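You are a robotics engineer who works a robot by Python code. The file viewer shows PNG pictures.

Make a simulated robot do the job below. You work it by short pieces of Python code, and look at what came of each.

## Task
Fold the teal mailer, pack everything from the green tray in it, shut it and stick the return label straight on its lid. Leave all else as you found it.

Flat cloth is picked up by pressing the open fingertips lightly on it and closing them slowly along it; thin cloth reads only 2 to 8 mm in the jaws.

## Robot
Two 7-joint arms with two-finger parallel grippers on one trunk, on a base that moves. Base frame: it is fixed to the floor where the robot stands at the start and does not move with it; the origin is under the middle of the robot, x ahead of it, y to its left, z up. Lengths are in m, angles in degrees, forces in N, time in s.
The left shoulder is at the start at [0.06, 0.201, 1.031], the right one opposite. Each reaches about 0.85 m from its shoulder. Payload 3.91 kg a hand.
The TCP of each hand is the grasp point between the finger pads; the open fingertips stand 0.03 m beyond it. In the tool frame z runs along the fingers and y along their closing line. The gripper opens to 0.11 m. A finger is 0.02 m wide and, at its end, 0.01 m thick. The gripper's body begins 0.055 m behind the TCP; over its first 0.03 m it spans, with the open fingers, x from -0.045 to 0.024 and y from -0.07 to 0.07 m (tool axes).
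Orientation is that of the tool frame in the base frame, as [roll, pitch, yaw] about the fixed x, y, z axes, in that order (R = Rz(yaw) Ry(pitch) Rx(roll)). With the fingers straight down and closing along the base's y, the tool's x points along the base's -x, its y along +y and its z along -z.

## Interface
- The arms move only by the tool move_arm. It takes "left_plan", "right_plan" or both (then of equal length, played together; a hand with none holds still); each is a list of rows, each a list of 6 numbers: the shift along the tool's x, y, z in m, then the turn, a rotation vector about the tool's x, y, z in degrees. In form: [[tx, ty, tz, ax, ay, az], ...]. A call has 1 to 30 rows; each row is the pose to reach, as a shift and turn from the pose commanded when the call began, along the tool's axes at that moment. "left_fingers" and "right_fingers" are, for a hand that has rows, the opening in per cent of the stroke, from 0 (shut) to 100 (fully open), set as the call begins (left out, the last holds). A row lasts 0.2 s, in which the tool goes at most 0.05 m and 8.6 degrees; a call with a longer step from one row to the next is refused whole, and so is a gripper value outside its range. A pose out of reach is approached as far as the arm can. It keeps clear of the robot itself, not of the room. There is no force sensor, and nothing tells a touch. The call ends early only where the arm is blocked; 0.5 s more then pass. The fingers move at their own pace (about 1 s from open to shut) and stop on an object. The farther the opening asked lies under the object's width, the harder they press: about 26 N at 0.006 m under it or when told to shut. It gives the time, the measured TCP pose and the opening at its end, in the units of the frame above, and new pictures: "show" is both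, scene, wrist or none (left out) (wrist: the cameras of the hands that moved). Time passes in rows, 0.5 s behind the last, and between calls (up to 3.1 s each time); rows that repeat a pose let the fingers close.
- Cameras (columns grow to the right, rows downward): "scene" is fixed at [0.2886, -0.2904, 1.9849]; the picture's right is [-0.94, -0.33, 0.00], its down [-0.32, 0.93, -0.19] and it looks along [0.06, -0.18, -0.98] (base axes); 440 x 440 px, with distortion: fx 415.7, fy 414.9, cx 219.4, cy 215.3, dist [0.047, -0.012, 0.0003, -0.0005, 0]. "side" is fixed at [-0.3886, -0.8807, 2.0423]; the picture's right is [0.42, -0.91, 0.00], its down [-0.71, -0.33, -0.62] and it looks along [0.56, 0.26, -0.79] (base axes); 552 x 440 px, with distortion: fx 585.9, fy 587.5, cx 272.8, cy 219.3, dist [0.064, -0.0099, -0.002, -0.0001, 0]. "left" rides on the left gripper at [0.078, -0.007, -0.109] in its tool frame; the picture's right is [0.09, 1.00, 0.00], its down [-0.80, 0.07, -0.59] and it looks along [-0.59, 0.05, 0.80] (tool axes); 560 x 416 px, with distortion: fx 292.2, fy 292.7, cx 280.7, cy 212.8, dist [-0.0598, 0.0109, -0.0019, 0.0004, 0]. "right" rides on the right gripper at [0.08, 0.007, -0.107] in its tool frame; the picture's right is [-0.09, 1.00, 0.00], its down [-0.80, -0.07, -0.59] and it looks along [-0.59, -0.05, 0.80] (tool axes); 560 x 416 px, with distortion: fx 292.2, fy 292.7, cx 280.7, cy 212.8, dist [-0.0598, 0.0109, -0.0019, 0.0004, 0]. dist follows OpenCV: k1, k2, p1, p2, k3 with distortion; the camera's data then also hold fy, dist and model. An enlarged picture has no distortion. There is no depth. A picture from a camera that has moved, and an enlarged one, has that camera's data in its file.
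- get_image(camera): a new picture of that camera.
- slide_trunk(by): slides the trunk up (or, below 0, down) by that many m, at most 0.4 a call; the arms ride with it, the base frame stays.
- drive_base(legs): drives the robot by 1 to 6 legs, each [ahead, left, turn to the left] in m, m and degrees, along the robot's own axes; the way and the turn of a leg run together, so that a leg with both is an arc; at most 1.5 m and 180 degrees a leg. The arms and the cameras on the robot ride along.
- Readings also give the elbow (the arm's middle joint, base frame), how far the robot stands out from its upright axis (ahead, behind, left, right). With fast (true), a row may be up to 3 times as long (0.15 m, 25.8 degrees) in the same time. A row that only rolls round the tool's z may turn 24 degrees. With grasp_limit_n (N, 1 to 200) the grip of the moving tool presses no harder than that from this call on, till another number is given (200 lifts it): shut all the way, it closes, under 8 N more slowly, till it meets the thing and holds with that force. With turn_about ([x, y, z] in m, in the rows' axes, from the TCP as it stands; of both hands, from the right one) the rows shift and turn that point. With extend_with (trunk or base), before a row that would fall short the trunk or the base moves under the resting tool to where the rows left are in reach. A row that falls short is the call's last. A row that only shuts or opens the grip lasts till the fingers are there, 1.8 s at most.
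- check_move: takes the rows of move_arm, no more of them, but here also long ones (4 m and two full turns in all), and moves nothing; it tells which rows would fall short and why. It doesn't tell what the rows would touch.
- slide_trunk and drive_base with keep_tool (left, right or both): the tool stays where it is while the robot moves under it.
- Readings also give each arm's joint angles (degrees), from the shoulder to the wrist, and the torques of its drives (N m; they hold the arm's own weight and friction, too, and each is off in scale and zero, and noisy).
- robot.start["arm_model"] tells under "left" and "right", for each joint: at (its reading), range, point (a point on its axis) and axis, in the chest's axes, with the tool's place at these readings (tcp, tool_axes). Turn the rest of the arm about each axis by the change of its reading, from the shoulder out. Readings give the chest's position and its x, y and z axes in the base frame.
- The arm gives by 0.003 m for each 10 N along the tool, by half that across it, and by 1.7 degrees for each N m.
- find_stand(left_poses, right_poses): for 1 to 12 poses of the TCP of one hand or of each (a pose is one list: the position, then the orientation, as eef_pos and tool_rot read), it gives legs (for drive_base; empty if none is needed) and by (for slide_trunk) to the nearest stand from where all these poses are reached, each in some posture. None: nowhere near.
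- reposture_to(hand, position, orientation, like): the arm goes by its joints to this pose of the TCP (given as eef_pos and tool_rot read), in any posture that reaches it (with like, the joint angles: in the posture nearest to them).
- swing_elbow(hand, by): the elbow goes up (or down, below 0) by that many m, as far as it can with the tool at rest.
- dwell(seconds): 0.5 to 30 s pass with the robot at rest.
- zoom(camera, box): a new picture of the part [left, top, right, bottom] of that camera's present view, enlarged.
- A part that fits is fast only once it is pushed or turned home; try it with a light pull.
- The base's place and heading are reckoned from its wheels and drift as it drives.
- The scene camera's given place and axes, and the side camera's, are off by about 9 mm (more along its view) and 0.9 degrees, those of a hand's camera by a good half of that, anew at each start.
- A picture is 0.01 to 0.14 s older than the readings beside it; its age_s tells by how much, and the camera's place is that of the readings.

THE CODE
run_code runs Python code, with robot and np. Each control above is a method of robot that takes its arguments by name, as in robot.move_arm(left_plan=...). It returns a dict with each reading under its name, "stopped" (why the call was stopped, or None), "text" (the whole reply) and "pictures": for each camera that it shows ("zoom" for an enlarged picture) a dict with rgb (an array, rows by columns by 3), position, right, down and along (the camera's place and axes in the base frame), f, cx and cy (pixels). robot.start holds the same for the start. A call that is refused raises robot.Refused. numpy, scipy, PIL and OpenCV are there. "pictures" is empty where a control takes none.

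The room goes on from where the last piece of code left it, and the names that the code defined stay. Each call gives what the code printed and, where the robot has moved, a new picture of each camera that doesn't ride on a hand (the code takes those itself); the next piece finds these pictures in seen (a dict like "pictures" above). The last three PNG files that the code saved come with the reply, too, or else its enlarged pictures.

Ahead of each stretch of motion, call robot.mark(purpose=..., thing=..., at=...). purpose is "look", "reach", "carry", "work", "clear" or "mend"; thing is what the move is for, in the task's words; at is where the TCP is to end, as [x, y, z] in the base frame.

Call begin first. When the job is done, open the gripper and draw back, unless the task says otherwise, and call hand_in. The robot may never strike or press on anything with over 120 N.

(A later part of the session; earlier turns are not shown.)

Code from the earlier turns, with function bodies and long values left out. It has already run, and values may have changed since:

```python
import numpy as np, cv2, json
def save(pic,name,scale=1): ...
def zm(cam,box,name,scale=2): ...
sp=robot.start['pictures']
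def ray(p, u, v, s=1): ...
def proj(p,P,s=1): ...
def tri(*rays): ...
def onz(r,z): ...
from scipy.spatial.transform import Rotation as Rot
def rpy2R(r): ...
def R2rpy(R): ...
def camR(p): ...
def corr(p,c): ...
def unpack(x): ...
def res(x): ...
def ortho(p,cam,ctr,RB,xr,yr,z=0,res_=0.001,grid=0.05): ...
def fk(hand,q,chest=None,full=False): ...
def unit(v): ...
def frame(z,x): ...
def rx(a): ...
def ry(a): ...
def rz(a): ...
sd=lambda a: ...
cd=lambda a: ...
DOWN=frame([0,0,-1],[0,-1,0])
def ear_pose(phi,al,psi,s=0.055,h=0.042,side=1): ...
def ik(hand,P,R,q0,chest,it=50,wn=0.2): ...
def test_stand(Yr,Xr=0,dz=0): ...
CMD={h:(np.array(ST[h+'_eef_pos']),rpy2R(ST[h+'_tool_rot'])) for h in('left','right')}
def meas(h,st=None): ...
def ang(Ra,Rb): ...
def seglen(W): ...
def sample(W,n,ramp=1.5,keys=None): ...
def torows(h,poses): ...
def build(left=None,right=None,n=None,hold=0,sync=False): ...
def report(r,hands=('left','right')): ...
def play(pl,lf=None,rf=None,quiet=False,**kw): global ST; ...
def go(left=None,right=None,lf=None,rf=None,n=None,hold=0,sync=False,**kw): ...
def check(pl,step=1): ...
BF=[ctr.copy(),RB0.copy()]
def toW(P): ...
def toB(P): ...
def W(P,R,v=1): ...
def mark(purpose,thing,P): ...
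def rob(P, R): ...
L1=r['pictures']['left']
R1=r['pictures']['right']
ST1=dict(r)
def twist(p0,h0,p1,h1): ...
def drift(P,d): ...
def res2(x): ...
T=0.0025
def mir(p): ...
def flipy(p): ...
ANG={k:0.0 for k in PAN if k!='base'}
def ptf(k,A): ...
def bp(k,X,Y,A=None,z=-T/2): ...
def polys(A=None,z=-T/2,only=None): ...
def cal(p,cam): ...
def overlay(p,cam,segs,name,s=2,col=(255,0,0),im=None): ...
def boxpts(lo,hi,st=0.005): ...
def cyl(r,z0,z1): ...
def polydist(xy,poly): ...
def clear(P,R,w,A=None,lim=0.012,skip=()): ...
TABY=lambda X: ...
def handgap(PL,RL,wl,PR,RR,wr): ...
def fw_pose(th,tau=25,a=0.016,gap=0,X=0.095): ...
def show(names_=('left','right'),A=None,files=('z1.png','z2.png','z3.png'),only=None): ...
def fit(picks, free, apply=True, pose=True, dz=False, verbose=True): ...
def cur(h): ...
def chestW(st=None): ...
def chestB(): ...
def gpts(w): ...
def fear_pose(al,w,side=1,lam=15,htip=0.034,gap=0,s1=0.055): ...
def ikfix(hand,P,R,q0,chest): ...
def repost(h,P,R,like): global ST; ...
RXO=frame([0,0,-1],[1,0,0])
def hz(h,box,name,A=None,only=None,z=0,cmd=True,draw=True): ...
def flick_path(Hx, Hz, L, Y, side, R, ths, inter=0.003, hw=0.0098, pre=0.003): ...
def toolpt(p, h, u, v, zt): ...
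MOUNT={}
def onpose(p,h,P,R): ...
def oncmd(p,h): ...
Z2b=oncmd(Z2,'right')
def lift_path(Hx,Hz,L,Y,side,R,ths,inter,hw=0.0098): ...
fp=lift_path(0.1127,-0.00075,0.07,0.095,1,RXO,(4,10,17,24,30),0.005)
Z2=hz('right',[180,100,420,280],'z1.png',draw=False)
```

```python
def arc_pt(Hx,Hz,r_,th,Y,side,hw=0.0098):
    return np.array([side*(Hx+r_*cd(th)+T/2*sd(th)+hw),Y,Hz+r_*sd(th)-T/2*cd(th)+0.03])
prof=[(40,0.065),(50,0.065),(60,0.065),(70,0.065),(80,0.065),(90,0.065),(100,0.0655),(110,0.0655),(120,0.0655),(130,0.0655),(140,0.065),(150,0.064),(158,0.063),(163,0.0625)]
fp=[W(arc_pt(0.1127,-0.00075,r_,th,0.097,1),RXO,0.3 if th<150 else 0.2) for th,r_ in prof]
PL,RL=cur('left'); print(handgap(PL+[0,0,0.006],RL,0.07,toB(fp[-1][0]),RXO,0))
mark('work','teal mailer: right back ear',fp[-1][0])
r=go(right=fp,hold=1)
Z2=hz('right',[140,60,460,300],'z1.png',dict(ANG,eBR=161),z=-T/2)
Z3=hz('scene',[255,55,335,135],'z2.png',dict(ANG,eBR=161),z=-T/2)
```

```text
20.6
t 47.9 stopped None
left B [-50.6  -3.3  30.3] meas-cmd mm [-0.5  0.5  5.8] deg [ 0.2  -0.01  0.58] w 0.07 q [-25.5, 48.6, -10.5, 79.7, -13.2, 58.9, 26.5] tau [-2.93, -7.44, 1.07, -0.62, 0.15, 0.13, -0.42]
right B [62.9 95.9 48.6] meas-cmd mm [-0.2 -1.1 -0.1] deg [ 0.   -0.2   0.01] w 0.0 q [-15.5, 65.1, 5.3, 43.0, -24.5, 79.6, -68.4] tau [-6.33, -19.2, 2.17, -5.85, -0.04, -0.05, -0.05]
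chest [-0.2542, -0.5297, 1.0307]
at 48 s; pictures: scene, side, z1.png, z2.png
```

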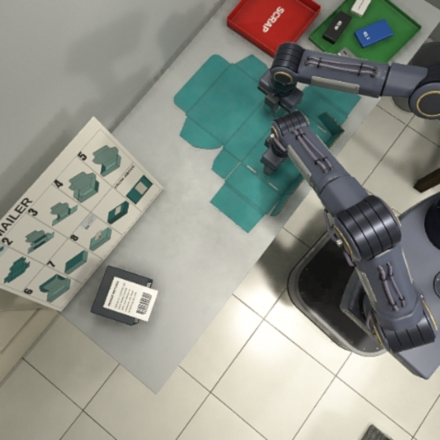

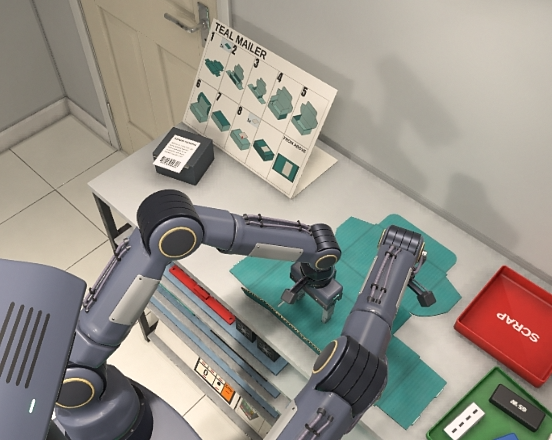

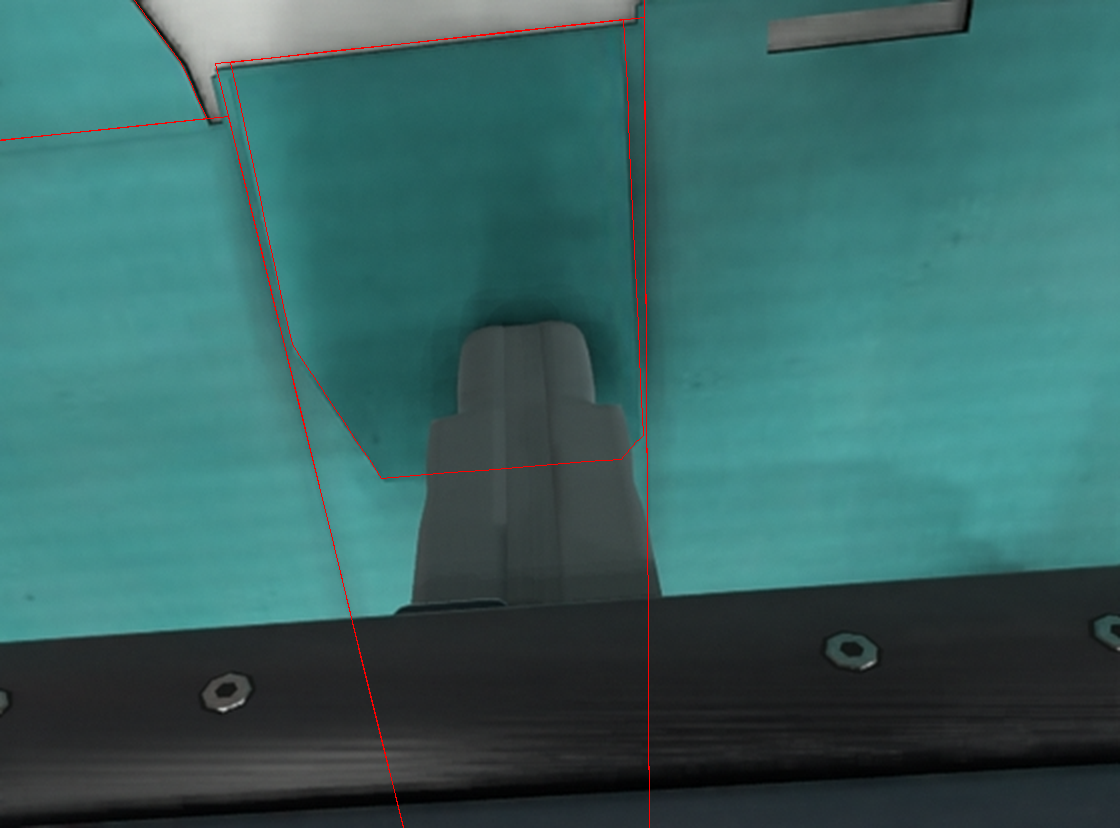

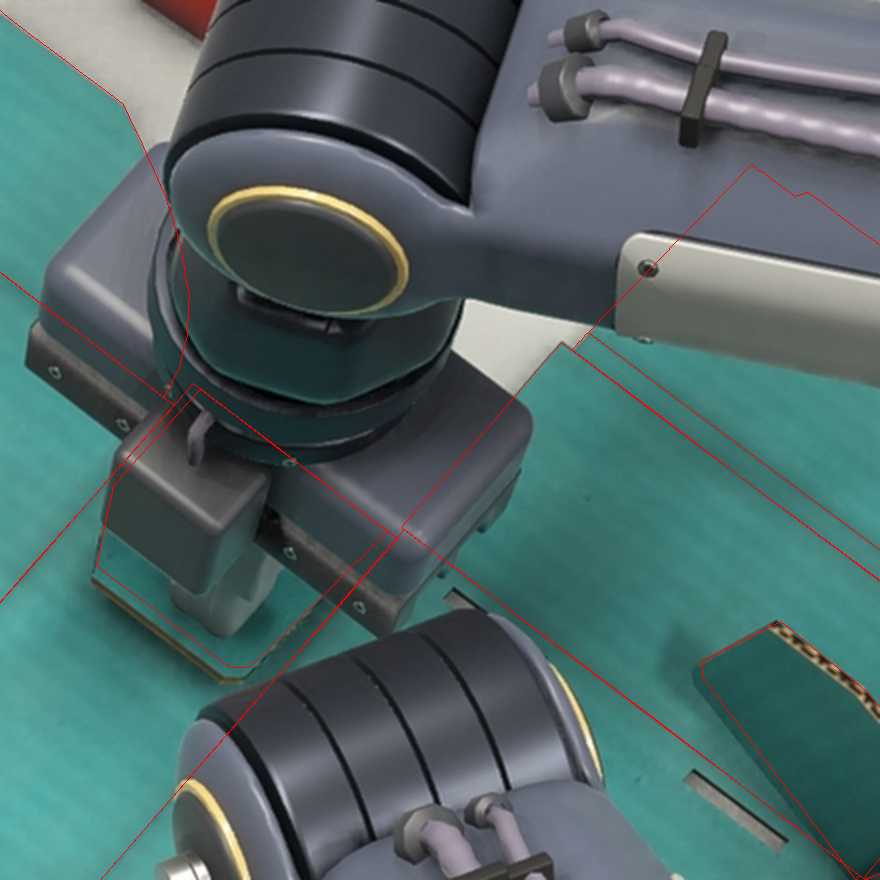

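```python
fp=[W(arc_pt(0.1127,-0.00075,0.0615,168.5,0.097,1),RXO,0.15)]
r=go(right=fp,quiet=True)
Ph=np.array([0.2574+0.0098+0.003,0.0,0.037])
fp=[W(arc_pt(0.1127,-0.00075,r_,th,0.097,1),RXO,0.55) for th,r_ in((150,0.061),(130,0.061),(110,0.061),(90,0.062))]+[W([0.16,0.085,0.092],RXO,0.8),W([0.24,0.02,0.07],RXO,1),W(Ph+[0,0,0.012],RXO,0.7),W(Ph,RXO,0.3)]
mark('reach','teal mailer: right side wall',fp[-1][0])
r=go(right=fp,hold=1)
ANG['eBR']=86
H1=hz('right',[60,80,300,260],'z1.png',draw=False); H2=hz('right',[280,70,520,250],'z2.png',draw=False)
Z3=hz('scene',[260,55,360,155],'z3.png',z=-T/2)
```

```text
t 51.9 stopped None
left B [-50.6  -3.3  30.3] meas-cmd mm [-0.5  0.5  5.8] deg [ 0.2  -0.01  0.58] w 0.07 q [-25.5, 48.6, -10.5, 79.7, -13.2, 58.9, 26.4] tau [-3.45, -7.26, 1.25, -0.83, 0.25, -0.01, -0.39]
right B [269.8  -0.5  38.2] meas-cmd mm [-0.4 -0.5  1.2] deg [ 0.   -0.2   0.01] w 0.0 q [4.9, 39.7, 3.5, 79.5, -25.6, 62.3, -82.4] tau [-4.85, -15.24, 2.5, -5.27, -0.03, 0.0, -0.04]
chest [-0.2546, -0.5301, 1.0307]
at 52 s; pictures: scene, side, z1.png, z2.png, z3.png
```

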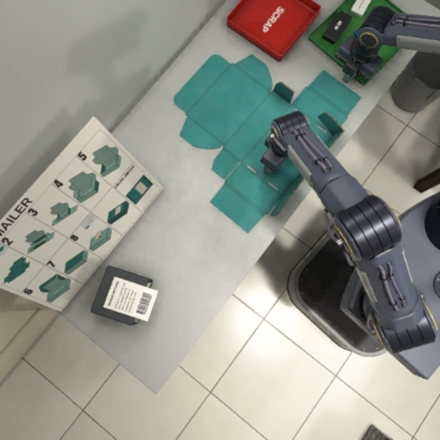

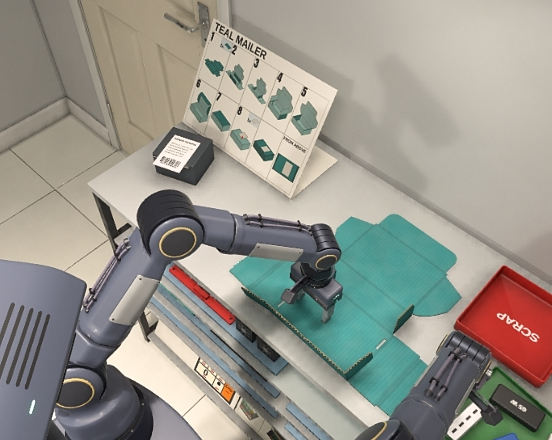

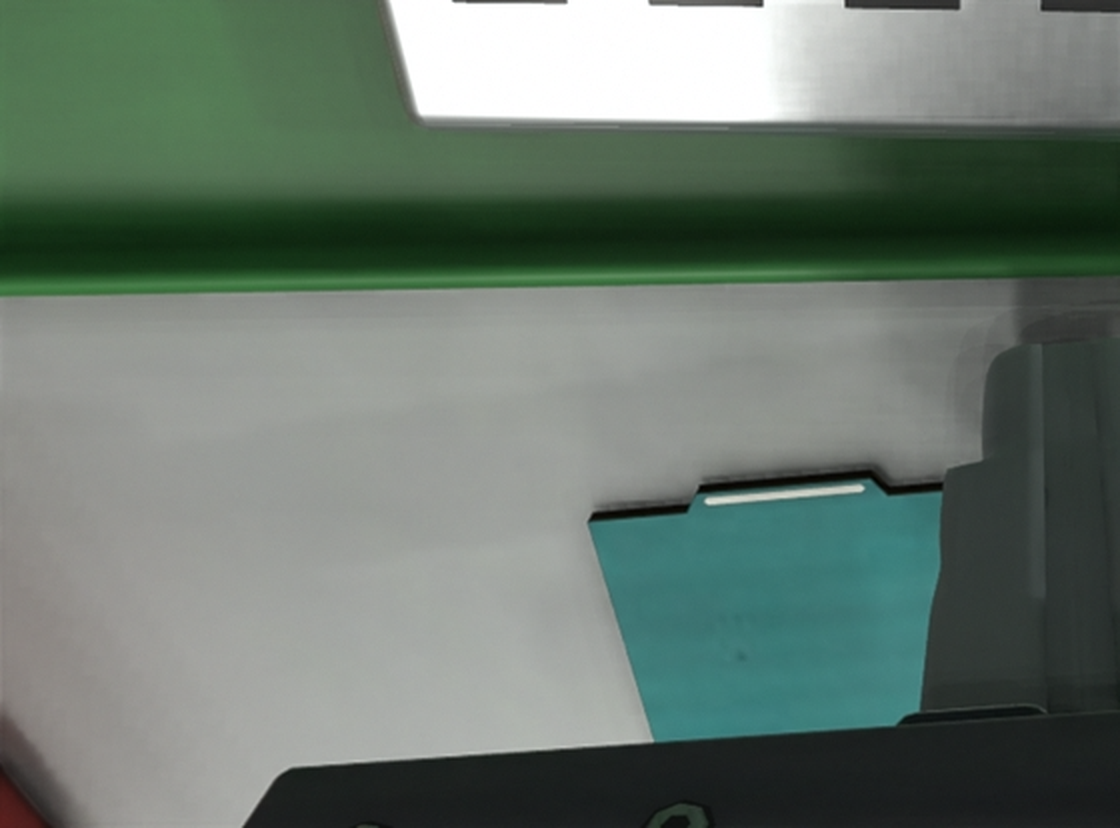

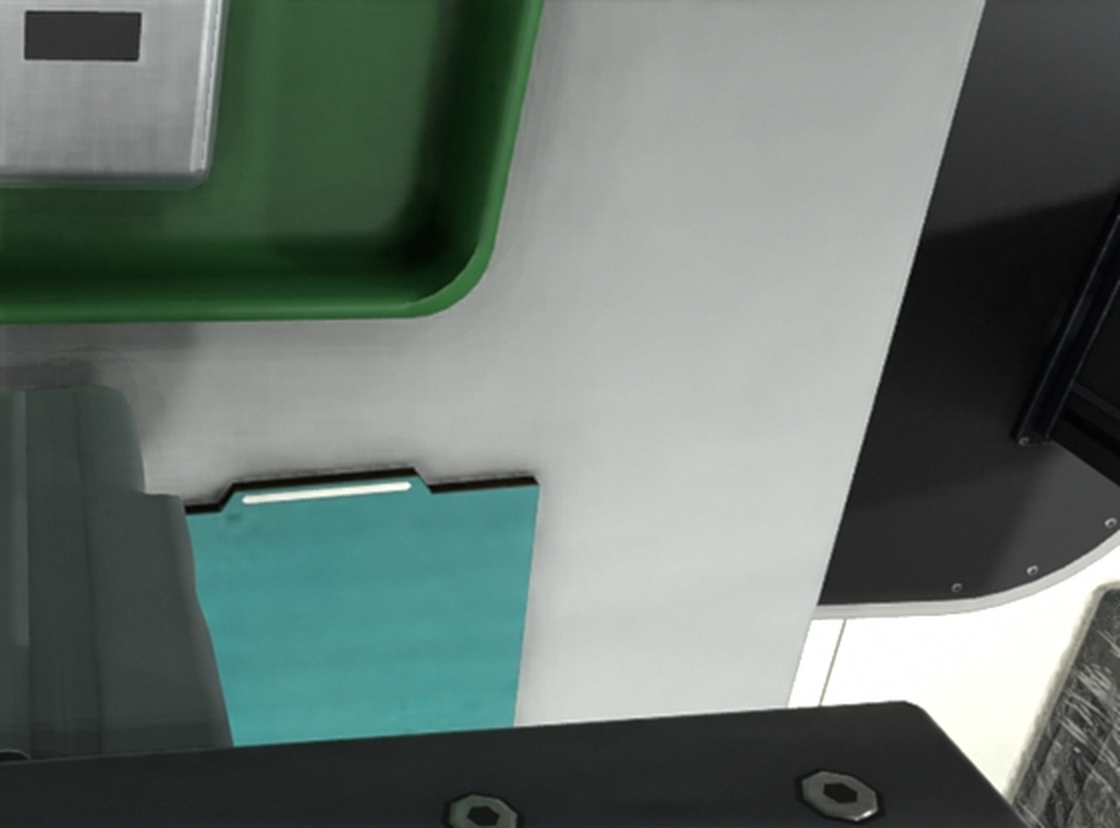

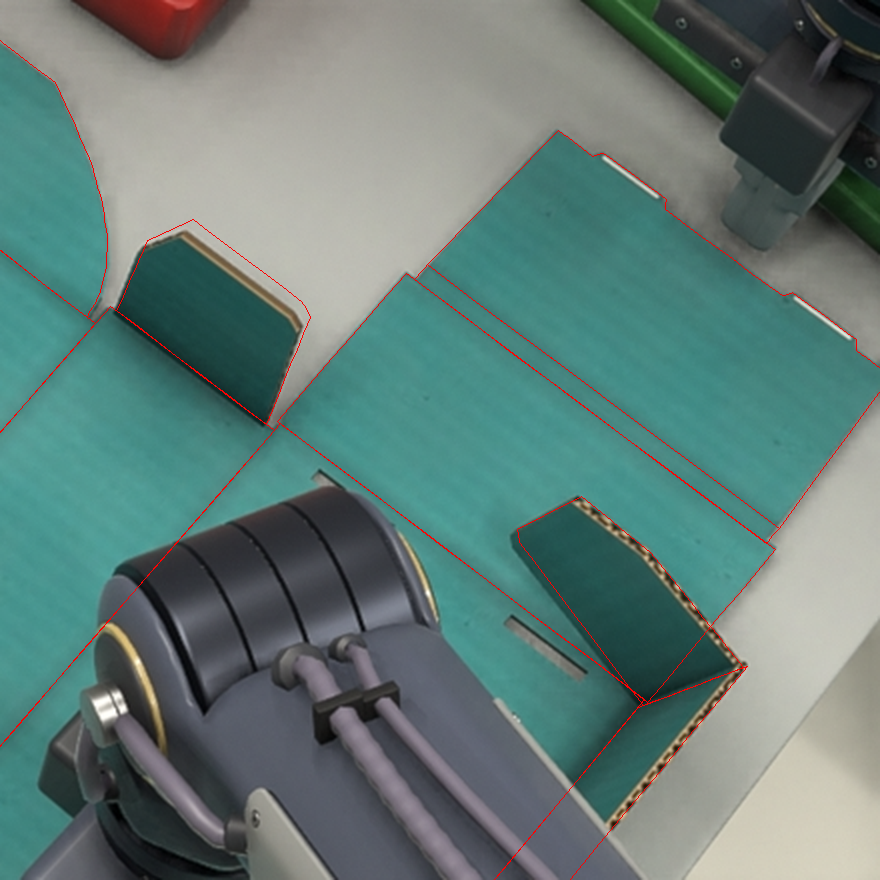

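```python
pk=[('right',H1,589,521,'iR',257.4,68.3,0),('right',H1,689,513,'iR',257.4,54,0),('right',H1,888,495,'iR',257.4,24,0),('right',H2,218,512,'iR',257.4,-24,0),('right',H2,430,493,'iR',257.4,-54,0),('right',H2,538,485,'iR',257.4,-68.3,0)]
s=fit(pk,[],apply=False,dz=True)
fit([('scene',Z3,184,233,'eBR',183,124.5,-T/2),('scene',Z3,295,314,'eBR',183,81.5,-T/2),('scene',Z3,557,131,'iR',257.4,68.3,0),('scene',Z3,775,549,'oR',185.3,-75.5,0),('scene',Z3,407,273,'oR',185.3,75.5,0),('scene',Z3,579,500,'eFR',183,-124.5,-T/2),('scene',Z3,743,665,'fw',113,-142.2,-T/2)],['eBR','eFR','fw'],apply=False);
```

```text
shift mm [-2.   1.5 -0.8] yaw 0.23 {} res mm [0.  0.4 0.6 0.5 0.3 0.1]
shift mm [-1.1 -0.7 -0. ] yaw 0.16 {'eBR': np.float64(88.9), 'eFR': np.float64(81.7), 'fw': np.float64(73.8)} res mm [0.3 0.3 0.2 0.5 0.2 0.7 0.6]
at 52 s; pictures: none, as the robot has not moved
```

```python
ANG.update(eBR=89,eFR=82,fw=73.5)
mark('work','teal mailer: right side wall',toW(arc_pt(0.1893,-0.0015,0.0616,65,0,1)))
r=go(right=[W([0.2672,0,0.0262],RXO,0.14),W([0.2600,0,0.0264],RXO,0.08)],hold=1)
fp=lift_path(0.1893,-0.0015,0.0661,0.0,1,RXO,(4,10,17,24,32,40,48,56,65),0.0047)
r=go(right=fp)
Z2=hz('right',[60,40,520,330],'z1.png',dict(ANG,iR=65),z=-T/2)
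Z3=hz('scene',[280,55,380,155],'z2.png',dict(ANG,iR=65),z=-T/2)
```

```text
t 53.4 stopped None
left B [-50.6  -3.3  30.3] meas-cmd mm [-0.5  0.5  5.8] deg [ 0.2  -0.01  0.58] w 0.07 q [-25.4, 48.6, -10.5, 79.6, -13.2, 58.9, 26.3] tau [-3.94, -7.15, 1.93, -0.9, 0.5, -0.08, -0.38]
right B [267.    0.7  29.8] meas-cmd mm [7.  0.7 3.4] deg [ 0.1  -0.7  -0.29] w 0.0 q [4.2, 40.7, 3.1, 80.0, -26.3, 61.2, -81.0] tau [-8.79, -10.7, 5.37, -1.94, 1.61, -0.46, 0.1]
chest [-0.2556, -0.5304, 1.0321]
t 56.2 stopped None
left B [-50.7  -3.5  30.2] meas-cmd mm [-0.7  0.3  5.7] deg [ 0.1  -0.    0.38] w 0.0701 q [-25.4, 48.7, -10.4, 79.6, -13.2, 59.1, 26.2] tau [-3.6, -7.61, 1.47, -1.08, 0.31, -0.33, -0.28]
right B [227.8  -0.1  85.6] meas-cmd mm [ 1.6 -0.1  2. ] deg [ 0.   -0.4   0.01] w 0.0 q [-1.0, 37.4, 4.7, 77.7, -25.1, 68.6, -77.7] tau [-6.07, -13.89, 3.58, -4.46, 0.58, -0.15, 0.02]
chest [-0.2551, -0.5299, 1.032]
at 56 s; pictures: scene, side, z1.png, z2.png
```

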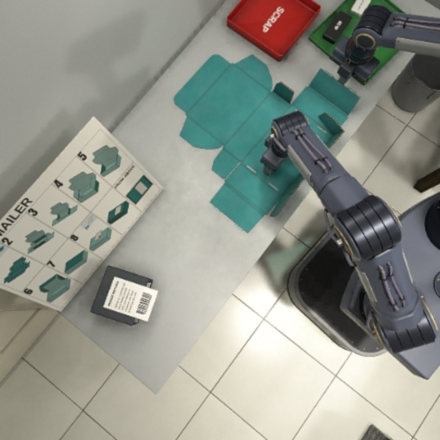

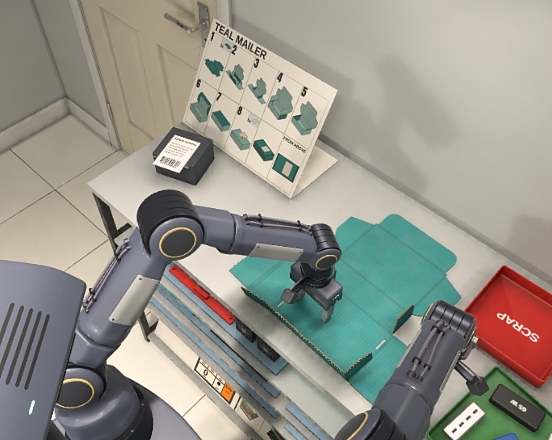

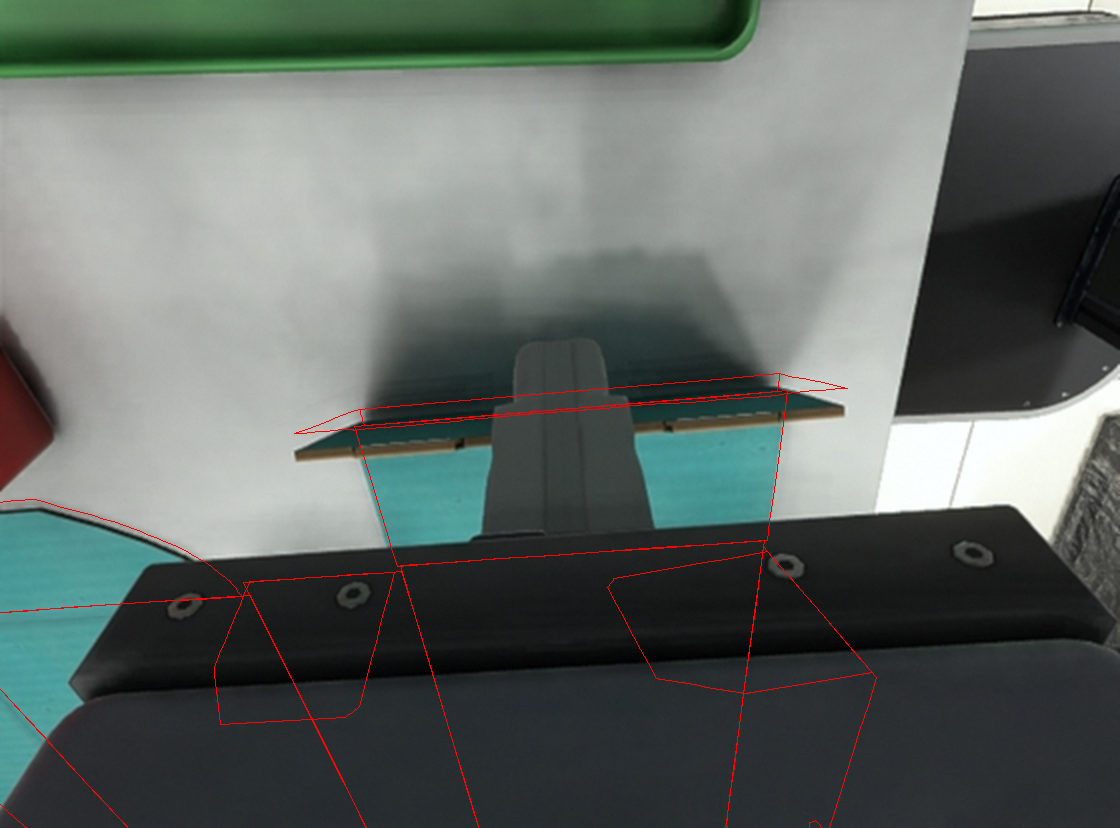

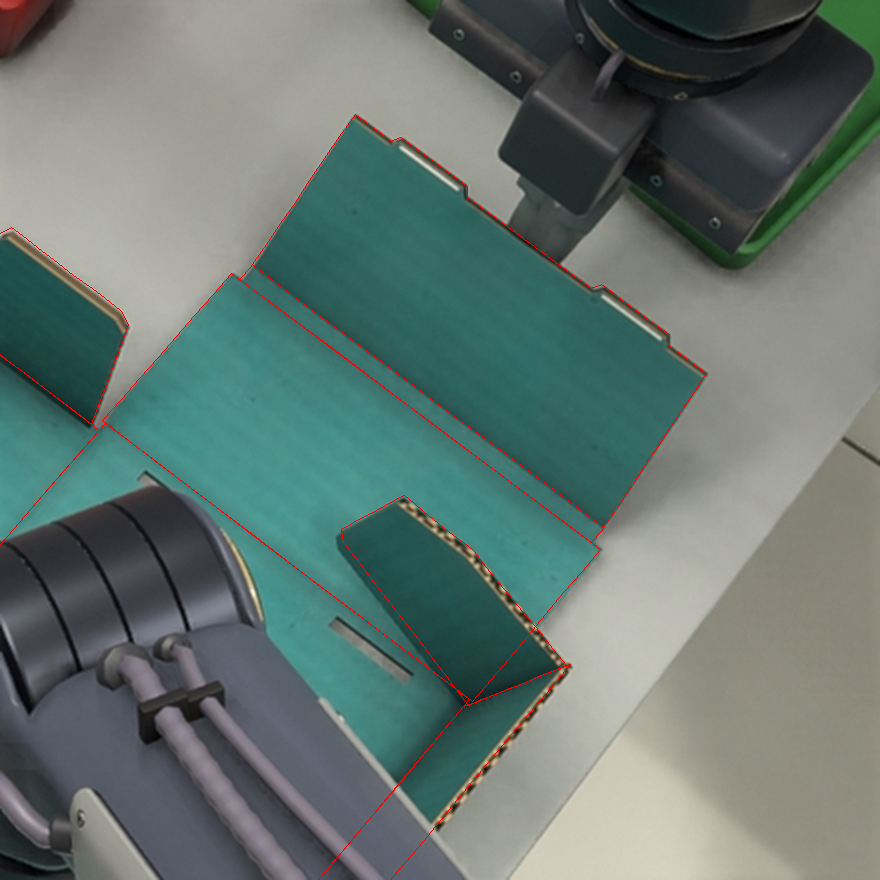

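```python
ANG['iR']=34
RA=ry(8)@RXO
print(RA[:,2])
def tipTCP(tip,R): return np.array(tip)-0.03*R[:,2]
PL,RL=cur('left'); PLm=PL+[0,0,0.006]
A1_=tipTCP([0.081,-0.048,0.085],RA); A2_=tipTCP([0.081,-0.048,0.03],RA); A3_=tipTCP([0.081,-0.0225,0.009],RA); A4_=tipTCP([0.081,-0.0220,0.0014+0.0008-0.006],RA)
for P,fw_ in((A1_,73.5),(A2_,73.5),(A3_,89),(A4_+[0,0,0.005],89)):
    print(P,clear(P,RA,0.11,dict(ANG,fw=fw_),lim=0.01),handgap(PLm,RL,0.07,P,RA,0.11))
print('wall raised',clear(A4_+[0,0,0.005],RA,0.11,dict(ANG,fw=89,bw=91),lim=0.012))
p1=lift_path(0.1893,-0.0015,0.0661,0.0,1,RXO,(56,48,41),0.003); p1=[(a,b,0.35) for a,b,c in p1]+[W([0.247,0,0.095],RXO,0.6),W([0.2,-0.02,0.122],RXO,1)]
p2=[W(A1_+[0.02,0.004,0.006],RA,1),W(A1_,RA,0.7),W(A2_,RA,0.6),W(A3_,RA,0.3),W(A4_,RA,0.13)]
pl=build(right=p1+p2); print(len(pl['right'])); check(pl);
```

```text
[-0.1392  0.     -0.9903]
[ 0.0852 -0.048   0.1147] {} 39.2
[ 0.0852 -0.048   0.0597] {('fp', 'fw'): np.float64(8.2)} 27.0
[ 0.0852 -0.0225  0.0387] {('fp', 'base'): np.float64(8.3), ('fp', 'fw'): np.float64(0.8), ('fm', 'base'): np.float64(7.6)} 25.4
[ 0.0852 -0.022   0.0309] {('fp', 'table'): np.float64(2.3), ('fp', 'base'): np.float64(2.7), ('fp', 'fw'): np.float64(0.3), ('fm', 'table'): np.float64(2.3), ('fm', 'base'): np.float64(0.0)} 25.3
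wall raised {('fp', 'table'): np.float64(2.3), ('fp', 'base'): np.float64(2.7), ('fp', 'fw'): np.float64(0.3), ('fp', 'eFR'): np.float64(11.7), ('fm', 'table'): np.float64(2.3), ('fm', 'base'): np.float64(0.0)}
16
every row is in reach
at 56 s; pictures: scene, side
```

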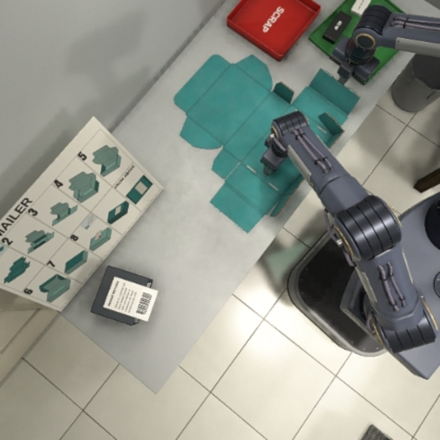

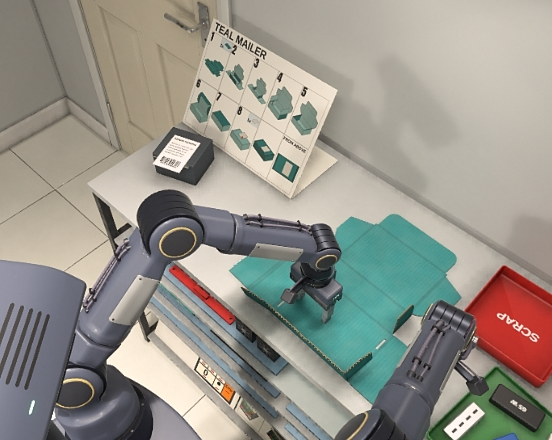

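```python
mark('clear','teal mailer: right side wall',p1[-2][0])
r=go(right=p1[:-1],quiet=True)
p2=[W([0.215,-0.012,0.122],RXO,0.75),W(A1_+[0.02,0.004,0.006],RA,0.75),W(A1_,RA,0.6),W(A2_,RA,0.55),W(A3_,RA,0.28),W(A4_,RA,0.13)]
mark('reach','teal mailer: base and front wall',p2[-1][0])
r=go(right=p2,rf=100,hold=1)
V=show(['right','left',('side',(230,250,460,440))],dict(ANG,fw=89))
```

```text
t 60.8 stopped None
left B [-50.7  -3.6  30.3] meas-cmd mm [-0.7  0.2  5.8] deg [0.3  0.09 0.28] w 0.0701 q [-25.4, 48.9, -10.4, 79.4, -13.2, 59.0, 26.2] tau [-3.03, -7.12, 1.52, -0.92, 0.41, 0.2, -0.33]
right B [ 85.7 -23.4  31.7] meas-cmd mm [ 0.5 -1.4  5.8] deg [ 0.99 -0.1  -0.03] w 0.1083 q [-9.1, 43.7, 8.4, 86.3, -21.6, 55.0, -64.2] tau [-3.07, -9.67, 0.68, -3.35, -0.42, -0.91, 0.11]
chest [-0.2574, -0.5295, 1.0311]
at 61 s; pictures: scene, side, z1.png, z2.png, z3.png
```

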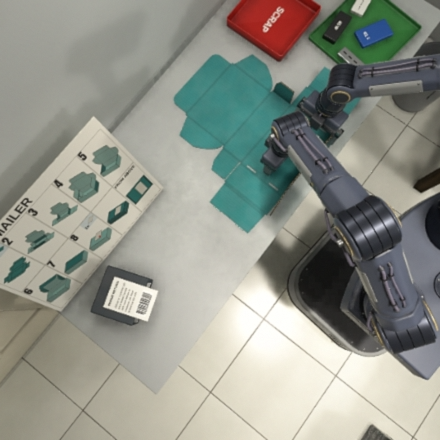

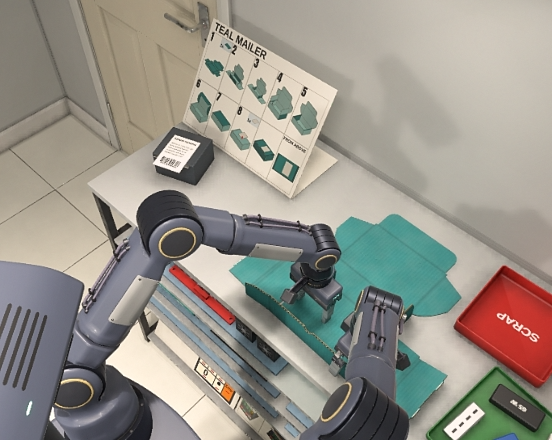

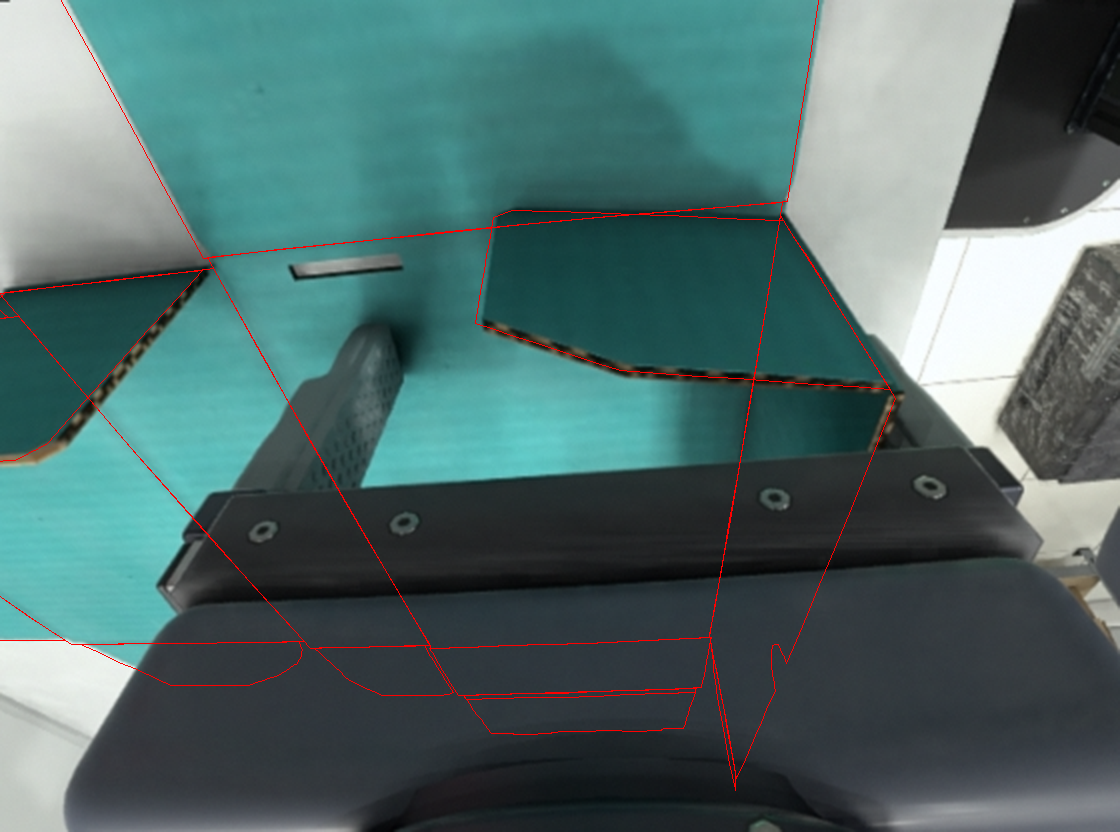

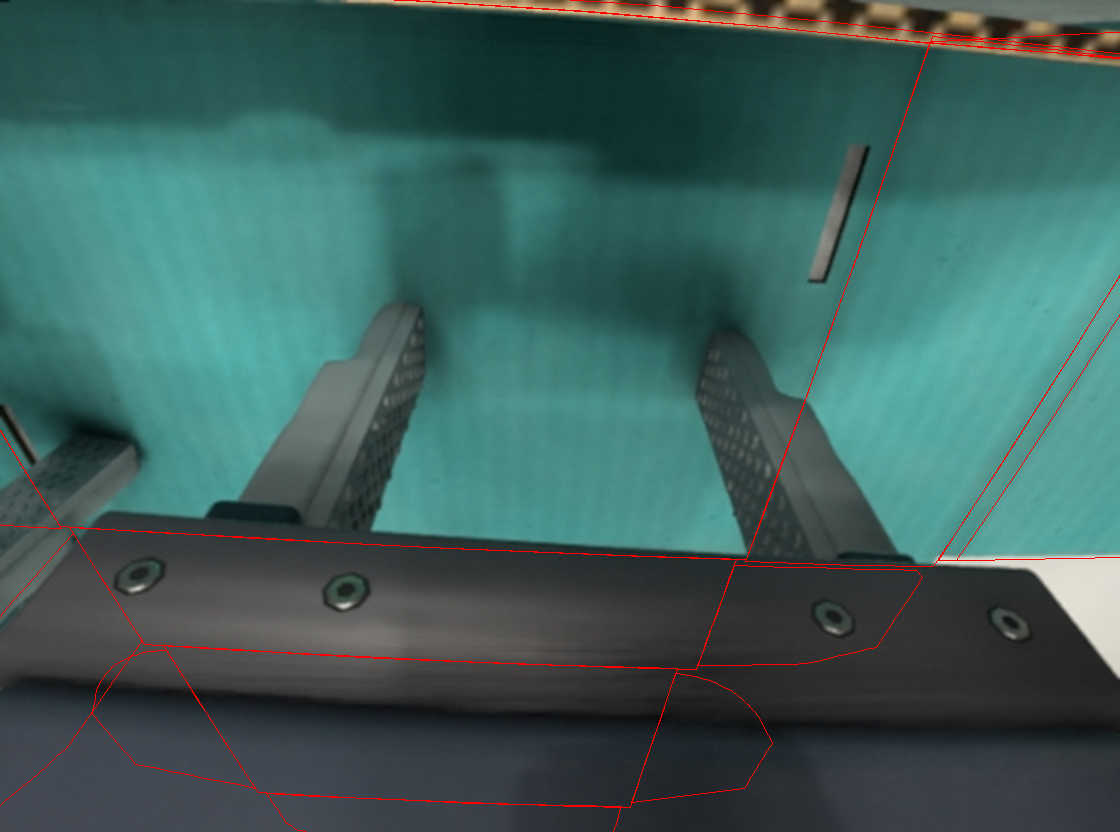

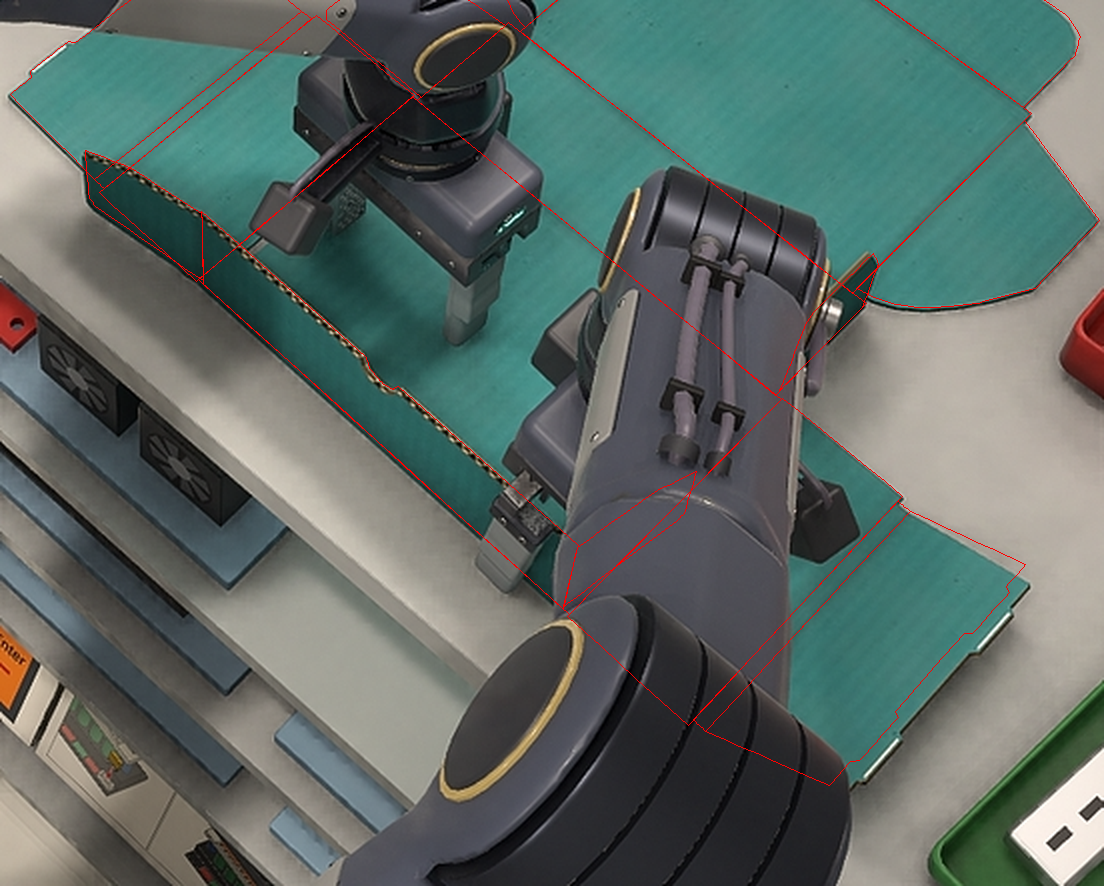

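```python
c=V['z3.png']
fit([('side',c,1030,586,'iR',257.4,68.3,-T/2),('side',c,903,498,'oR',185.3,75.5,0),('side',c,9,96,'iL',-257.4,-68.3,0),('side',c,1099,218,'dR',164,260,0),('side',c,1031,116,'lid',105.5,287.7,0),('side',c,86,153,'eFL',-183,-124.5,-T/2),('side',c,202,213,'fw',-113,-142.2,-T/2)],['iR','fw','eFL'])
RXL=frame([0,0,-1],[-1,0,0])
w=0.044
fe=lambda al,w=w,gap=0: fear_pose(al,w,side=-1,lam=1,gap=gap,s1=0.052)
Ps,Rs=fe(-8,gap=0.007)
PL,RL=cur('left')
PRm,RRm=cur('right'); PRm=PRm+[0,0,0.006]
p1=[W(PL+[-0.004,0,0.025],RL,0.5),W([-0.085,-0.02,0.108],rz(-25)@DOWN,1),W([-0.15,-0.095,0.112],rz(-75)@DOWN,1),W(Ps+[0,0,0.035],Rs,0.9),W(Ps,Rs,0.55)]
p2=[W(*fe(al),0.35) for al in (0,15,30,45,60,75,90,100,112,125)]
pl=build(left=p1+p2); print(len(pl['left']))
for P,R in pl['left'][:16]: print(np.round(toB(P),3),clear(toB(P),BF[1].T@R,0.05,lim=0.008),handgap(toB(P),BF[1].T@R,0.06,PRm,RRm,0.11))
print(handgap(*fe(169,0.0105),0.0105,PRm,RRm,0.11)); check(pl);
```

```text
shift mm [ 0.5 -1.5 -0. ] yaw 0.13 {'iR': np.float64(23.6), 'fw': np.float64(90.0), 'eFL': np.float64(-7.1)} res mm [0.3 0.4 0.7 1.2 1.2 0.5 0.1]
25
[-0.052 -0.002  0.031] {('fp', 'table'): np.float64(3.7), ('fp', 'base'): np.float64(1.2), ('fm', 'table'): np.float64(3.7), ('fm', 'base'): np.float64(1.2)} 26.4
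[-0.055 -0.002  0.05 ] {} 30.6
[-0.064 -0.008  0.068] {} 40.1
[-0.074 -0.014  0.087] {} 51.5
[-0.084 -0.019  0.106] {} 60.3
[-0.094 -0.03   0.109] {} 71.9
[-0.103 -0.041  0.109] {} 87.0
[-0.112 -0.052  0.11 ] {} 104.8
[-0.122 -0.063  0.11 ] {} 119.6
[-0.131 -0.074  0.111] {} 131.0
[-0.141 -0.084  0.111] {} 142.4
[-0.15  -0.095  0.112] {} 154.3
[-0.16  -0.108  0.105] {} 167.3
[-0.171 -0.121  0.099] {} 180.6
[-0.173 -0.125  0.08 ] {('fp', 'eFL'): np.float64(5.4)} 182.0
[-0.174 -0.122  0.062] {('fp', 'eFL'): np.float64(0.6)} 179.1
79.0
every row is in reach
at 61 s; pictures: scene, side
```

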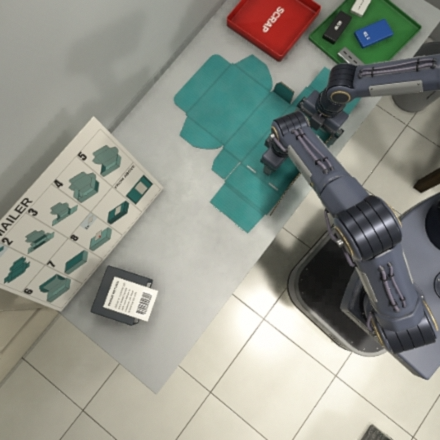

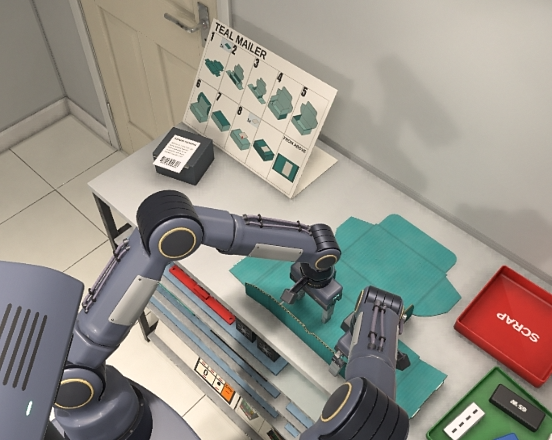

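```python
Ps,Rs=fe(-8,gap=0.011)
p1=[W(PL+[-0.004,0,0.025],RL,0.5),W([-0.085,-0.02,0.11],rz(-25)@DOWN,1),W([-0.15,-0.10,0.114],rz(-75)@DOWN,1),W(Ps+[0,0,0.036],Rs,0.9),W(Ps,Rs,0.55)]
mark('work','teal mailer: left front ear',p2[-1][0])
r=go(left=p1+p2,lf=w/0.11*100)
Z=hz('left',[100,40,460,300],'z1.png',dict(ANG,eFL=125),z=-T/2)
Z=hz('side',[230,230,400,370],'z2.png',dict(ANG,eFL=125),z=-T/2)
```

```text
t 66.2 stopped None
left B [-101.6  -64.2   63.6] meas-cmd mm [-0.5 -0.2  0.7] deg [-0.    0.1   0.08] w 0.0438 q [-14.0, 33.4, 5.2, 97.3, -26.7, 58.1, -53.0] tau [-4.47, -12.51, 2.73, -4.32, 0.09, -0.23, -0.26]
right B [ 85.1 -19.7  31.7] meas-cmd mm [0.6 1.  5.8] deg [ 1.29 -0.1  -0.07] w 0.1092 q [-9.2, 43.6, 8.3, 86.4, -21.7, 54.7, -64.1] tau [-3.27, -8.97, 1.29, -2.65, -0.03, -0.2, 0.02]
chest [-0.2548, -0.5299, 1.0311]
at 66 s; pictures: scene, side, z1.png, z2.png
```

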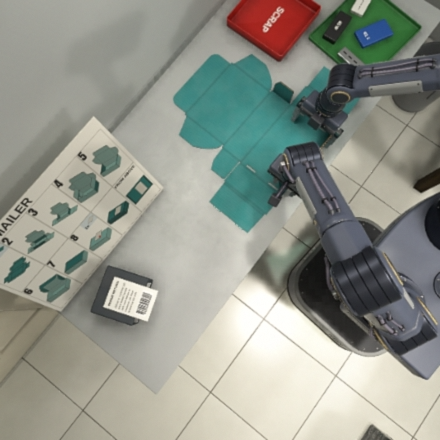

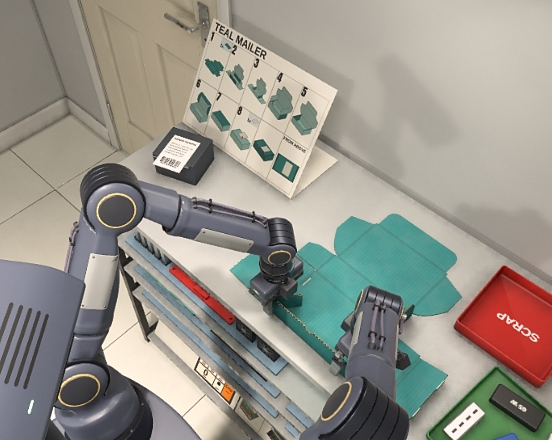

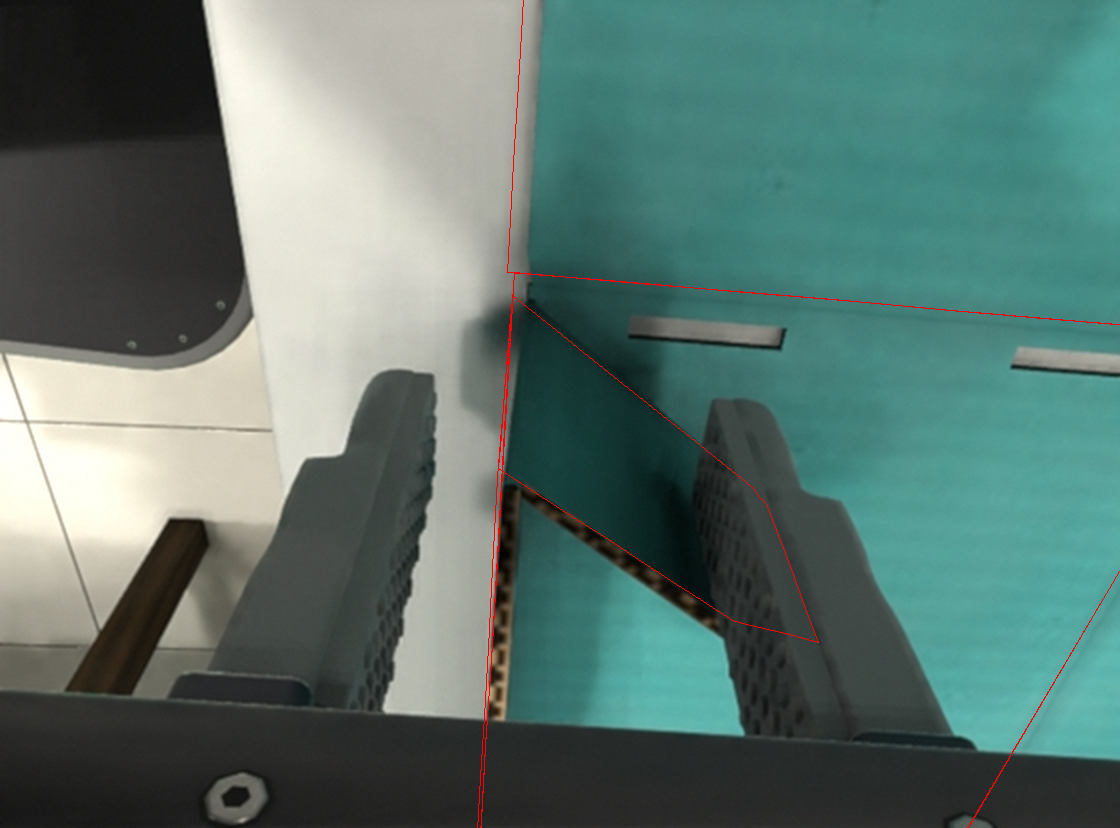

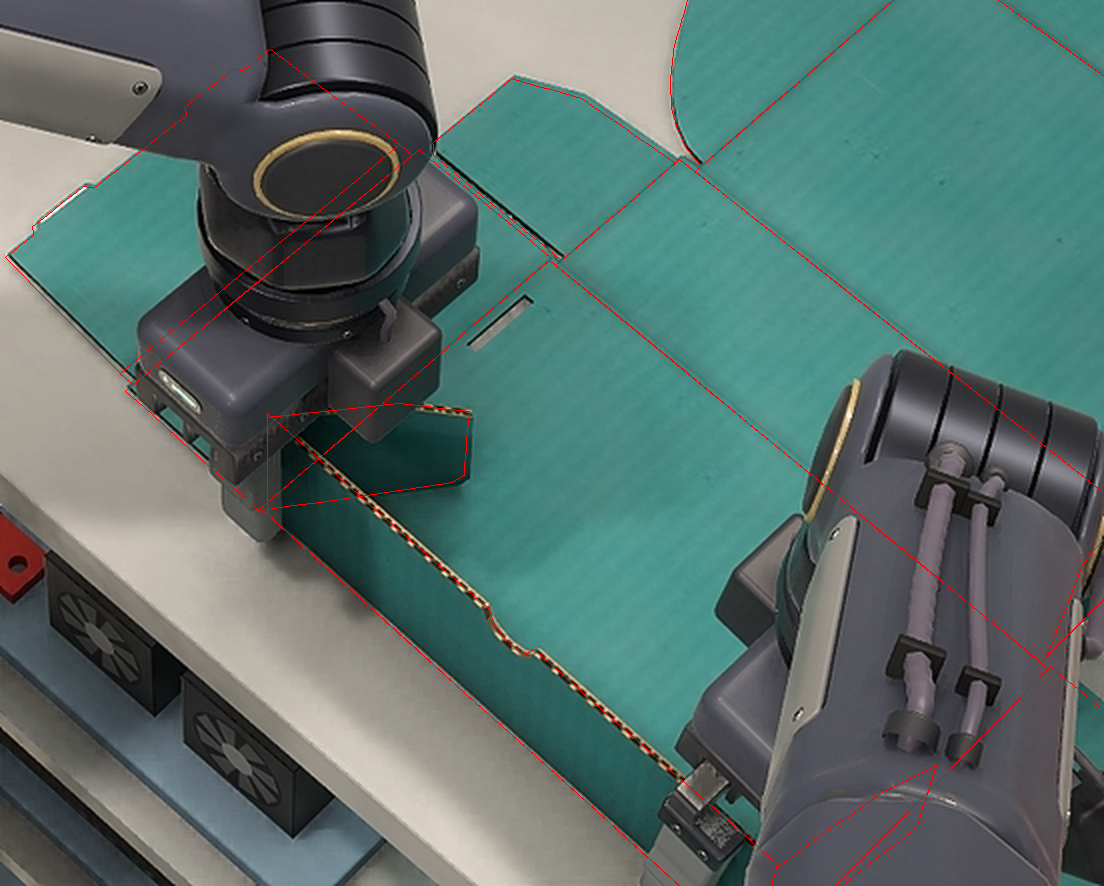

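```python
wf=0.0112
Pf,Rf=fe(168,wf); Pf=Pf+[0.0015,0.002,0]
r=go(left=[W(Pf,Rf)],lf=wf/0.11*100,n=2,hold=3)
Z=hz('left',[180,90,400,270],'z1.png',dict(ANG,eFL=167),z=-T/2)
```

```text
t 67.3 stopped None
left B [-82.6 -71.   63.7] meas-cmd mm [ 0.1 -1.5  0.9] deg [-0.    0.2   0.08] w 0.0116 q [-16.3, 34.4, 5.6, 97.2, -26.7, 58.1, -50.3] tau [-3.85, -13.36, 2.6, -4.67, 0.08, -0.08, -0.28]
right B [ 85.2 -19.7  31.7] meas-cmd mm [0.7 1.1 5.8] deg [ 1.29 -0.1  -0.07] w 0.1092 q [-9.2, 43.6, 8.3, 86.4, -21.7, 54.7, -64.1] tau [-3.02, -9.23, 1.19, -2.43, -0.02, -0.17, 0.06]
chest [-0.2548, -0.53, 1.0311]
at 67 s; pictures: scene, side, z1.png
```

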